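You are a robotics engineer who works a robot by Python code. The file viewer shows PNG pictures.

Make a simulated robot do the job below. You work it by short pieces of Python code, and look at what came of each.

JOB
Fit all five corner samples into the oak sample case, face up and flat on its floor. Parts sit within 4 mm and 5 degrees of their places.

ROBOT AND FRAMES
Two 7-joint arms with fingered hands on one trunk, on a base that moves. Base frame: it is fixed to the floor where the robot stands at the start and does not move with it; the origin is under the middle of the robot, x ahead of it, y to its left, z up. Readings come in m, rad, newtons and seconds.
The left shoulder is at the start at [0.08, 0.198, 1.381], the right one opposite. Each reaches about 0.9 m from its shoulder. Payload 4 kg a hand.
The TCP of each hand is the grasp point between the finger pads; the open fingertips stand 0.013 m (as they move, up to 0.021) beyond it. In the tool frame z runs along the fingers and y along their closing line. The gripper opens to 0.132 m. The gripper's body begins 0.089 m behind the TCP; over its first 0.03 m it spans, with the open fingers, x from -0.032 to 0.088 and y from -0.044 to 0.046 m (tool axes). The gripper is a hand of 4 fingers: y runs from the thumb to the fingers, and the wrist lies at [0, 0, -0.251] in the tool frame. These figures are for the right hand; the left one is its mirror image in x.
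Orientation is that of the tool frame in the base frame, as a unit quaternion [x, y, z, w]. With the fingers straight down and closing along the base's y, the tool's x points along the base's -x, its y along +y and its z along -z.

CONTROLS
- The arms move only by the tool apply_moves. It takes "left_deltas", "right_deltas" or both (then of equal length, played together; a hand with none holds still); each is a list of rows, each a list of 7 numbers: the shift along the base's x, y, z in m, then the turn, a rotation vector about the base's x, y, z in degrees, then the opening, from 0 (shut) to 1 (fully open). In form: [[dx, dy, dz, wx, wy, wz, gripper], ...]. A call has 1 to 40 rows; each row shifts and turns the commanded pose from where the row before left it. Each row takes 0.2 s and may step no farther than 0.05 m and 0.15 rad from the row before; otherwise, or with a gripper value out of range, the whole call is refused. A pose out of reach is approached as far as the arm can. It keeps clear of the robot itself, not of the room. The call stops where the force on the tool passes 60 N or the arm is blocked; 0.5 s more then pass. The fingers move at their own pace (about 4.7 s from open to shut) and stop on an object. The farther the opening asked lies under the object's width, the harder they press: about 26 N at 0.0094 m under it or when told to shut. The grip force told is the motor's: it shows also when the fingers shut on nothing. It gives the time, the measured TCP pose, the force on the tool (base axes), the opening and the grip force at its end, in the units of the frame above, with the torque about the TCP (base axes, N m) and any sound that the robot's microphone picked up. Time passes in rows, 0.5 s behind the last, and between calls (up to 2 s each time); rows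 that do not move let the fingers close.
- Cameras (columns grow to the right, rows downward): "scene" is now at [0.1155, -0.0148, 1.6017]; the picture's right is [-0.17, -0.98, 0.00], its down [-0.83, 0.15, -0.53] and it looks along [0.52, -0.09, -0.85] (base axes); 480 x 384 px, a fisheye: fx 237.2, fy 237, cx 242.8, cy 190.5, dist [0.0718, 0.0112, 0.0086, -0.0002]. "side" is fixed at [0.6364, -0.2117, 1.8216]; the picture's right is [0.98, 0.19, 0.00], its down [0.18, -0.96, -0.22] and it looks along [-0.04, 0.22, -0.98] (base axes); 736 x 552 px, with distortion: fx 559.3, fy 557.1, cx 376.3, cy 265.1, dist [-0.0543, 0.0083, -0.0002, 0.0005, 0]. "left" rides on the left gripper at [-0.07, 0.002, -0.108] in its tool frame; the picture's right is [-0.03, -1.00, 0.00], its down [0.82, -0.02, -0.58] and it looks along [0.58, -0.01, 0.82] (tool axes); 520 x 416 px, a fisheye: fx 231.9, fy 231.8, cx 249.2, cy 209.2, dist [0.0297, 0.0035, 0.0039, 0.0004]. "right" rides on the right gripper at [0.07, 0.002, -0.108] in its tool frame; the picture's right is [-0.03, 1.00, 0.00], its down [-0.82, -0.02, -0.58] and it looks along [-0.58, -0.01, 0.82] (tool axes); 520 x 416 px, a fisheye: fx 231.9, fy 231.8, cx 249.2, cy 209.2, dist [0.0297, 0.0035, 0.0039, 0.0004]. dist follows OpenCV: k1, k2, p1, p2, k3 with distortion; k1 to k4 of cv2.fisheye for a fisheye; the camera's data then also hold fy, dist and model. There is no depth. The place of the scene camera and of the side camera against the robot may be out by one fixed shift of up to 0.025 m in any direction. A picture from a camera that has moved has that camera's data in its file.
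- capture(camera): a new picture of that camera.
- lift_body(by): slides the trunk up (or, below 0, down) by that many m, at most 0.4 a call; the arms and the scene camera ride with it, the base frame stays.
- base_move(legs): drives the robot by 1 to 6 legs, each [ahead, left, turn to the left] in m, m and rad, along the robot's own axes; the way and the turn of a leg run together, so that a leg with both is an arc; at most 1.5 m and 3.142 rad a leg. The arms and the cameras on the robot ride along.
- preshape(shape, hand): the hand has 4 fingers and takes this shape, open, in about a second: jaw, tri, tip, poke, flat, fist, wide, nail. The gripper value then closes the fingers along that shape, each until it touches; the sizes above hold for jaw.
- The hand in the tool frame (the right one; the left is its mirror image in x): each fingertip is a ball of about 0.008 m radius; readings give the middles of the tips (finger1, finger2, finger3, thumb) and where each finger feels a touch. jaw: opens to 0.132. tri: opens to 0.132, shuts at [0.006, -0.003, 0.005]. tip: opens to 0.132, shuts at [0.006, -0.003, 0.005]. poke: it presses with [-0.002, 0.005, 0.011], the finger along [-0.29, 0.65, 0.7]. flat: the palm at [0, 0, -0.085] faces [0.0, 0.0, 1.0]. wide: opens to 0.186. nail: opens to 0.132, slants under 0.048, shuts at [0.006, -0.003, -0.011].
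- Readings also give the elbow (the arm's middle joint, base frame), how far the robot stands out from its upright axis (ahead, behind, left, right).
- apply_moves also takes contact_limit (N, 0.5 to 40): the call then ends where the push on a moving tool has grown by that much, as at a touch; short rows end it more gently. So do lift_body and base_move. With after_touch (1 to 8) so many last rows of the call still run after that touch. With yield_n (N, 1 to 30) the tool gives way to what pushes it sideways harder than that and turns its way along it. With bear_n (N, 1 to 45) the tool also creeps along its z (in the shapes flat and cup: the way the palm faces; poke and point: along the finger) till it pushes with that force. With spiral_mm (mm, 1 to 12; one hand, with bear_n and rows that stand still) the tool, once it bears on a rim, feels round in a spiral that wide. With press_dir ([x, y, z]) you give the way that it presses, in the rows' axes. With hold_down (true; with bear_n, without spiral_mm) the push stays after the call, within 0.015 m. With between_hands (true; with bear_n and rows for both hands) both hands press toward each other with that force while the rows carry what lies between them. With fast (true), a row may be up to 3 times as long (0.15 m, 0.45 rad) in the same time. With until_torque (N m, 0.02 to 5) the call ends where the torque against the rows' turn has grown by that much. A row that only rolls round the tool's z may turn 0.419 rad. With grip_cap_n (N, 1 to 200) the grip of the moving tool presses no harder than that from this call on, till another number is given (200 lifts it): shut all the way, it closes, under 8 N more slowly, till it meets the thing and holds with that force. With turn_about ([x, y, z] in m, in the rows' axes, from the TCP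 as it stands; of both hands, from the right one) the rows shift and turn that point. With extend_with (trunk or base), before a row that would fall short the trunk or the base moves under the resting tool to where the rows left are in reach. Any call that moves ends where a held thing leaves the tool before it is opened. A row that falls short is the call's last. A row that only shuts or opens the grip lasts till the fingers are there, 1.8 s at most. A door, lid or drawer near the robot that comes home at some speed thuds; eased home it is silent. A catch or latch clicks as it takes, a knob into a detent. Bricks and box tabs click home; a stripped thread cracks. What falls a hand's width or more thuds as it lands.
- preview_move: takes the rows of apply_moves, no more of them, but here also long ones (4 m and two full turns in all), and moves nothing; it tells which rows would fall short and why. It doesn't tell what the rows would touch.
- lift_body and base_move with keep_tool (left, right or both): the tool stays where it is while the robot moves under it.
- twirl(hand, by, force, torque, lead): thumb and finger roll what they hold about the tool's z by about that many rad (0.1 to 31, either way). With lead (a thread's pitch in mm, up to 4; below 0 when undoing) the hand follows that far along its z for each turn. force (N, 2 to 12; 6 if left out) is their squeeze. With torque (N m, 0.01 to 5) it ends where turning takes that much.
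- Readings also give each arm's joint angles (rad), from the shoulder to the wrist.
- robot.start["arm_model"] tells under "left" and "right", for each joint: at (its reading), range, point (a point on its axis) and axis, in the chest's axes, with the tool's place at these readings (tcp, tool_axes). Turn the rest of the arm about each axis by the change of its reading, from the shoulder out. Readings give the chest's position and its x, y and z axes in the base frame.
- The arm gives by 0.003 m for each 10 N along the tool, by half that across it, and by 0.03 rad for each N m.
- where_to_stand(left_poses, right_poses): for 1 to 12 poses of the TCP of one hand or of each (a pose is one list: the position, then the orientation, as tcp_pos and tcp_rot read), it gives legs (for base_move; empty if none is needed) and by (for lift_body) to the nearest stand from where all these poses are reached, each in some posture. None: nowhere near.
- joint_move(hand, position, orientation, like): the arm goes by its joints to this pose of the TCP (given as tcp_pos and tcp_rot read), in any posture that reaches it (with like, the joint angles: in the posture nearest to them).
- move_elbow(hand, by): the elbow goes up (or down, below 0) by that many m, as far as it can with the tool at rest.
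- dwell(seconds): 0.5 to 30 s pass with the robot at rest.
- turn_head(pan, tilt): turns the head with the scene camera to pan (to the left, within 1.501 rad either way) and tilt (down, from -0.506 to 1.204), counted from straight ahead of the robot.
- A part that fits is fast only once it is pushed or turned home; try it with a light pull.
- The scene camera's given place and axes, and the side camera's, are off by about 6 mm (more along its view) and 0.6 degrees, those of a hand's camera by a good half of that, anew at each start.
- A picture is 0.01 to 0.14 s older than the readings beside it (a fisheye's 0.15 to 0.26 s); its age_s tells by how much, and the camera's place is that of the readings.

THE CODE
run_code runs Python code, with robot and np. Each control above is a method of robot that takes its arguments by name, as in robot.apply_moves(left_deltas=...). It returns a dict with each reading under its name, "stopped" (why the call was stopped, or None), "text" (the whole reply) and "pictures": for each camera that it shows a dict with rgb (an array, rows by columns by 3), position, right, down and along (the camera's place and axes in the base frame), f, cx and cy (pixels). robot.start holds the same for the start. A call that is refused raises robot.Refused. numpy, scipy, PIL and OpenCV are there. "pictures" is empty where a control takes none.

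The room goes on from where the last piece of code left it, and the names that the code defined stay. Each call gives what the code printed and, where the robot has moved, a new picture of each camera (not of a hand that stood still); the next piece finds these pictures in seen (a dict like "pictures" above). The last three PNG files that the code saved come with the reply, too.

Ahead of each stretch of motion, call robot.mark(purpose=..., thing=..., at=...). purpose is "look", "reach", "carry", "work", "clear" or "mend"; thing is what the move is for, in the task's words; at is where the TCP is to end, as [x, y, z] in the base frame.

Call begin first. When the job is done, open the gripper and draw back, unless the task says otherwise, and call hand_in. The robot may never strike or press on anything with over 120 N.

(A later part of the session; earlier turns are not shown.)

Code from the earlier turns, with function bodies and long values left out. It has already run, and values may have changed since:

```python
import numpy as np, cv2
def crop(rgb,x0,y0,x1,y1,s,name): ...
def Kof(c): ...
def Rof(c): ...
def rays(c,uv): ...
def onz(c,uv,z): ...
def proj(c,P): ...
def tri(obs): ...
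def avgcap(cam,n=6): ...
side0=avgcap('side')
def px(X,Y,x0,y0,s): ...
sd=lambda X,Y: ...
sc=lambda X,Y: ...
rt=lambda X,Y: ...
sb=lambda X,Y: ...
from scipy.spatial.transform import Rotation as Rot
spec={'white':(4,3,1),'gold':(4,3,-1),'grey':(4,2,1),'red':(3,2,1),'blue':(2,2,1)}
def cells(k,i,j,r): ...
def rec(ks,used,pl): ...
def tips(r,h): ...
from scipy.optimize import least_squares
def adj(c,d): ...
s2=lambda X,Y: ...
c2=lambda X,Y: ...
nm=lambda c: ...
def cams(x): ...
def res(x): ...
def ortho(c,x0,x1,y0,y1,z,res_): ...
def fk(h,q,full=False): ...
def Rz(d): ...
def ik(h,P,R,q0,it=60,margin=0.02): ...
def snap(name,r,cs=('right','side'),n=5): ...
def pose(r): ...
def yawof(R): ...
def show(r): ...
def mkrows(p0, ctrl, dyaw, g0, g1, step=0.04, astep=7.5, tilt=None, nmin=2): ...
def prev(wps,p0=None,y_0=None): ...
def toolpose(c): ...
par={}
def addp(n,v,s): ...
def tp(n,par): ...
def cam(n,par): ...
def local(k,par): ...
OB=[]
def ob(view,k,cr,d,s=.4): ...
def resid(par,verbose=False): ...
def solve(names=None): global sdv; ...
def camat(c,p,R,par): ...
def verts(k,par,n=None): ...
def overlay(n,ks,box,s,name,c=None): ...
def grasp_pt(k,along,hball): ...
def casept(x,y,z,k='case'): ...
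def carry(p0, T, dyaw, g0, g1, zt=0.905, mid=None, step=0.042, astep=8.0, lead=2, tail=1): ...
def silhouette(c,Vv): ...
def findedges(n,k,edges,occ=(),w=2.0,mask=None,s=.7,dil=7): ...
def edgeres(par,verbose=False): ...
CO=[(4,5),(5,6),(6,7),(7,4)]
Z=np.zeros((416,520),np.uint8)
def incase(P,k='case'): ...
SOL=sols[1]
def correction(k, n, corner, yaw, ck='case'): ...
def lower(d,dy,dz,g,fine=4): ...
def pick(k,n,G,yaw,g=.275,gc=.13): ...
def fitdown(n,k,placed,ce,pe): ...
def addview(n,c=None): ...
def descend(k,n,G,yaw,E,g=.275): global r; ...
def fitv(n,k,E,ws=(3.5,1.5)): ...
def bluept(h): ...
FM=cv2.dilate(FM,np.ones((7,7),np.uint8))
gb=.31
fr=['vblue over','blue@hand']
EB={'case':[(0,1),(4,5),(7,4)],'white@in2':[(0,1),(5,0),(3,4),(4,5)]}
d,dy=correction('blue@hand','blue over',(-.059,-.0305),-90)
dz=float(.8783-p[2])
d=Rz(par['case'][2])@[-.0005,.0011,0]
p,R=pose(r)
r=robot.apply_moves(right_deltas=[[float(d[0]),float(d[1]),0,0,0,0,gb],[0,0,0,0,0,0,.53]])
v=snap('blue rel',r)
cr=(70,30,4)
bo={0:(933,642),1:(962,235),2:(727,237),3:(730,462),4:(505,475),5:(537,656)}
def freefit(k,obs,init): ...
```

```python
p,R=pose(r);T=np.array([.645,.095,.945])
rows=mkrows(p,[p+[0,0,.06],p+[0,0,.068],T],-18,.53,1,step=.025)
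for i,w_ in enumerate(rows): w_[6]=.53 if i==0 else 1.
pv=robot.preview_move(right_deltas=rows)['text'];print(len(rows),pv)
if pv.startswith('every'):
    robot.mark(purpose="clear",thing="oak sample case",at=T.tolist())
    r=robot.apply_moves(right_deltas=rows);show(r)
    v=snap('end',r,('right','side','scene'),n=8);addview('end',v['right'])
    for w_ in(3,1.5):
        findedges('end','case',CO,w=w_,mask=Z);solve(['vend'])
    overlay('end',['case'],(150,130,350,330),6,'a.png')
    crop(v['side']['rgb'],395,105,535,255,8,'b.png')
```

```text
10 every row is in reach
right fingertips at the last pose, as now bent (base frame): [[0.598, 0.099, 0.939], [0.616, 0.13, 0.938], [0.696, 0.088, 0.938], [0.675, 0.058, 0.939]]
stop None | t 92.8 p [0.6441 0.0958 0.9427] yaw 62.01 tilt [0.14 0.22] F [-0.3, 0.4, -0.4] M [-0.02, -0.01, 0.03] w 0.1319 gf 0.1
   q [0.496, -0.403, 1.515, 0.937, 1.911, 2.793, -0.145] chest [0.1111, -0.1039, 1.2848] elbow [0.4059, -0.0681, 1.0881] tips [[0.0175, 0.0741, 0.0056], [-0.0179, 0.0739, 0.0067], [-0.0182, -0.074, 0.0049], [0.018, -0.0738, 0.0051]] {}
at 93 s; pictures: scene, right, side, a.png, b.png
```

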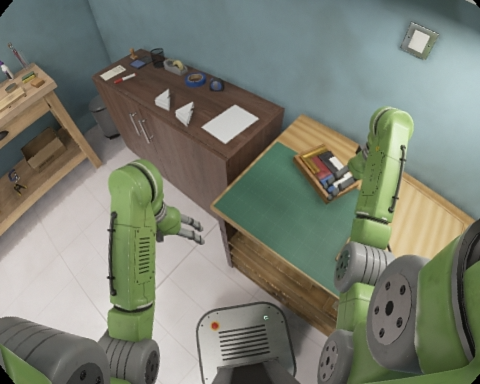

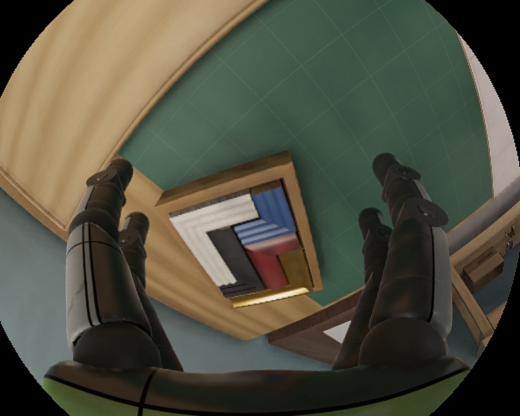

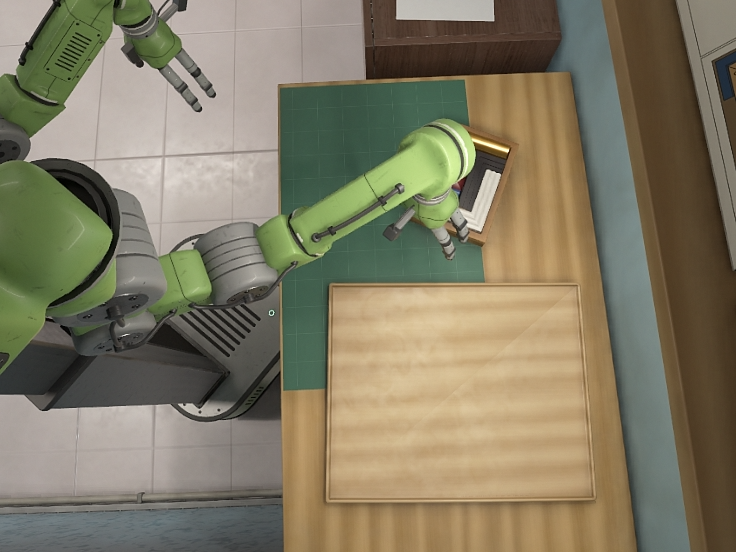

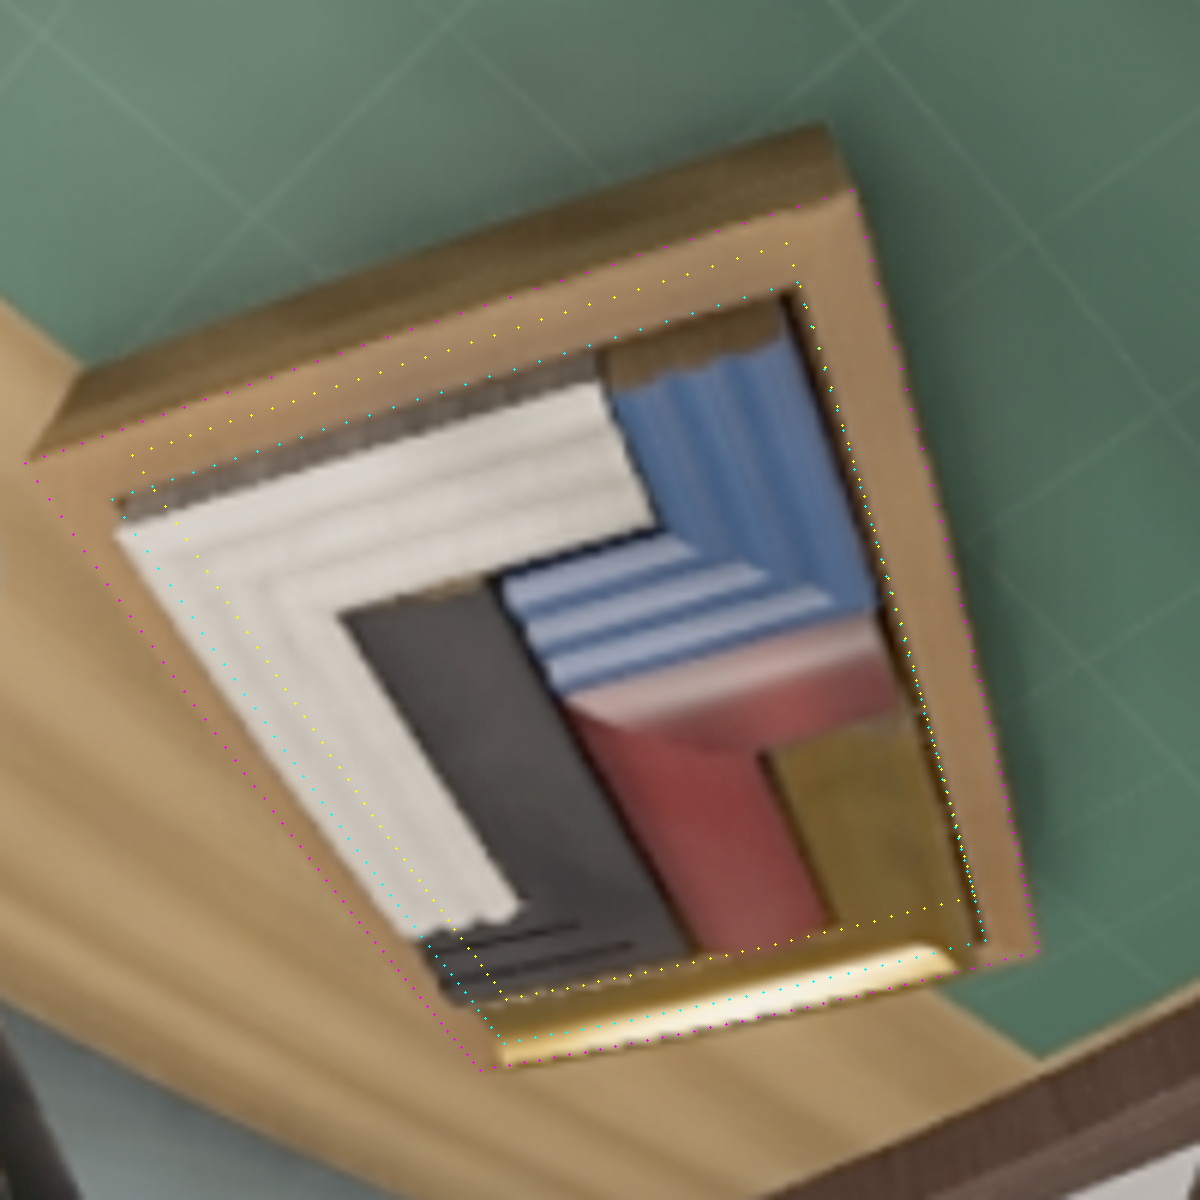

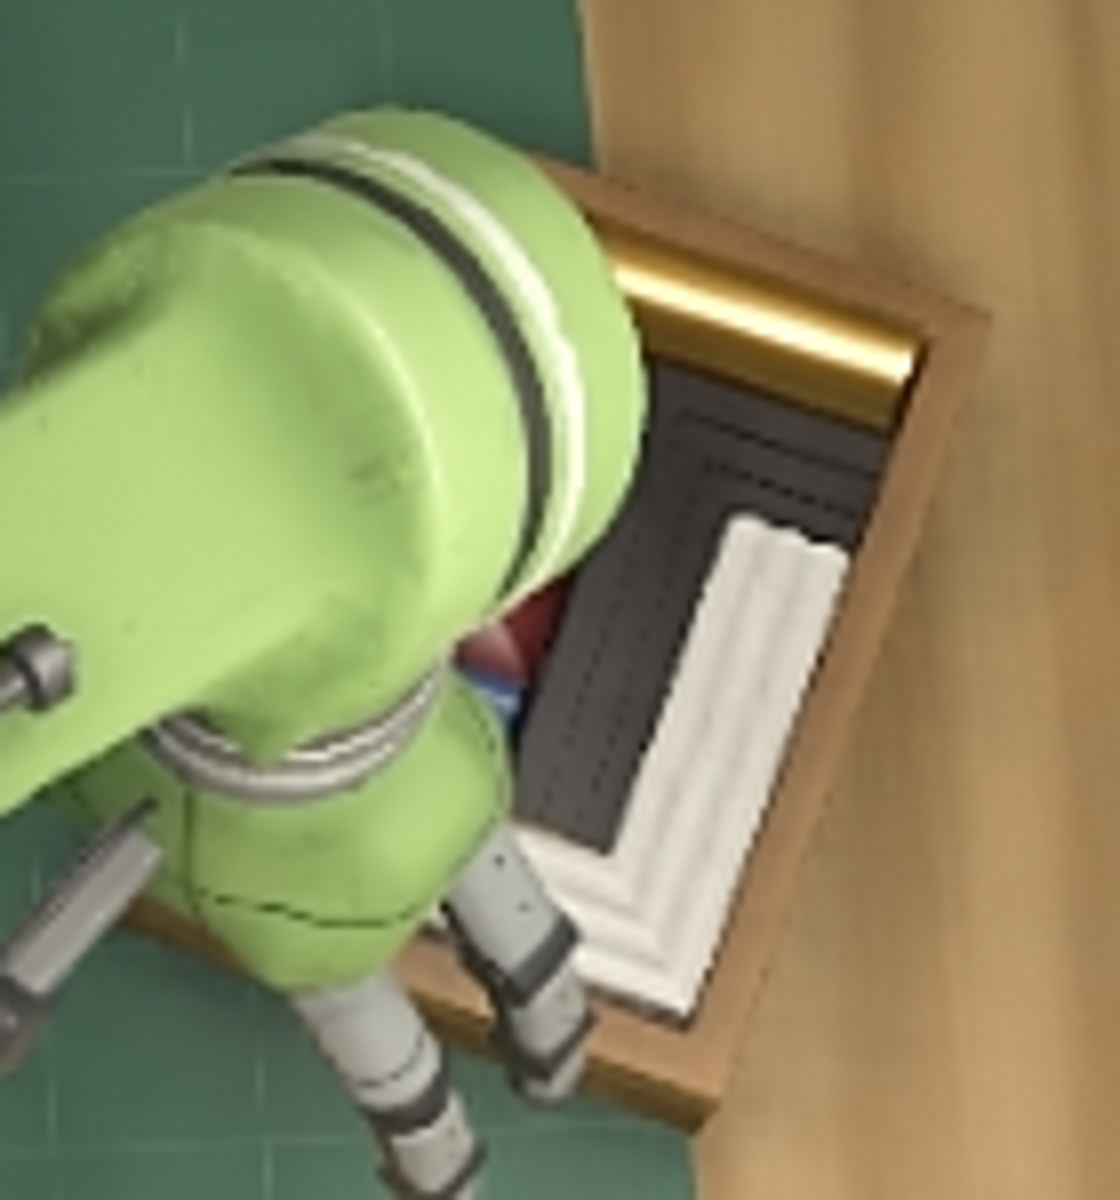

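```python
ce=(150,130,6)
freefit('blue',[('blue rel',cr,bo),('end',ce,{0:(878,606),1:(786,329),2:(611,387),3:(669,532),4:(498,580),5:(561,697)})],[-.059,-.029,0,0,0,-90])
freefit('white',[('blue rel',cr,{0:(80,302),5:(717,213),4:(722,440),3:(294,467),2:(418,917)}),('end',ce,{0:(113,531),5:(596,382),4:(656,524),3:(337,613),2:(523,905),1:(409,940)})],[.06,-.089,0,0,0,90])
freefit('grey',[('blue rel',cr,{0:(588,1018),1:(488,464),2:(303,472)}),('end',ce,{0:(689,953),1:(478,586),5:(449,1008)})],[0,.059,0,0,0,-90])
freefit('red',[('red rel',(85,0,4),{0:(543,321),5:(1013,326),4:(995,535),3:(778,533),2:(766,890),1:(589,891)}),('end',ce,{3:(757,751),2:(832,915)})],[0,-.028,0,0,0,90])
freefit('gold',[('blue rel',cr,{0:(868,1098),1:(363,1088),3:(748,1018),4:(749,806),5:(912,815)}),('end',ce,{0:(980,968),1:(499,1070),3:(839,922),4:(770,756)})],[-.059,.09,0,0,0,0])
print(np.abs(v['side']['rgb'][275:505,320:600].astype(float)-side0['rgb'][275:505,320:600]).mean(),par['vend'])
```

```text
blue off mm [1.3 1.8 2.3] tilt [ 0.7 -0.8] yaw 0.7 cost 13.1
white off mm [0.4 0.3 0.2] tilt [0.8 0.3] yaw 0.4 cost 21.2
grey off mm [2.2 0.1 0.2] tilt [ 1.3 -1. ] yaw 0.0 cost 13.1
red off mm [1.5 0.4 2. ] tilt [0.8 0.8] yaw 1.3 cost 10.0
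gold off mm [0.6 0.  0.4] tilt [-1.1 -0.4] yaw -0.6 cost 18.6
12.768793995859212 [ 0.00132673  0.00162205 -0.00023738  0.00940566 -0.00172405  0.0013814 ]
at 93 s; pictures: none, as the robot has not moved
```

```python
P,e=tri([(cam('gold over',par),px(87,339,20,30,4)),(cam('white over',par),px(987,233,160,30,4)),(cam('grey over',par),px(941,157,135,0,4)),(cam('grey rel',par),px(1046,157,120,0,4)),(cam('red down',par),px(1006,43,85,0,4)),(cam('gold down',par),px(88,366,0,30,4))])
print('floor corner',(incase(P)*1000).round(1),e)
for nme,o in {'white top edge':[('blue rel',(717,213),cr),('end',(596,382),ce)],'blue top edge':[('blue rel',(727,237),cr),('end',(611,387),ce)],'blue top edge 2':[('blue rel',(962,235),cr),('end',(786,329),ce)],'red inner corner':[('blue rel',(732,793),cr),('red rel',(778,533),(85,0,4)),('end',(757,751),ce)],'gold end inner':[('blue rel',(749,806),cr),('red rel',(796,545),(85,0,4)),('end',(770,756),ce)]}.items():
    P,e=tri([(cam(n,par),px(*q,*c_)) for n,q,c_ in o]);print(nme,(incase(P)*1000).round(1))
```

```text
floor corner [-59.5 -89.7   2.4] [array([-0.6, -0.2]), array([-0.4,  0.7]), array([-0.8, -0.4]), array([-0.1, -0.2]), array([-1. ,  0.3]), array([-0.8, -0.9])]
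white top edge [-28.3 -90.2  22.6]
blue top edge [-29.5 -86.9  19.8]
blue top edge 2 [-58.2 -87.9  20.1]
red inner corner [-28.4   0.1  18.7]
gold end inner [-30.9   1.4  20. ]
at 93 s; pictures: none, as the robot has not moved
```

Request:
hand_in()

```text
Handed in.
```

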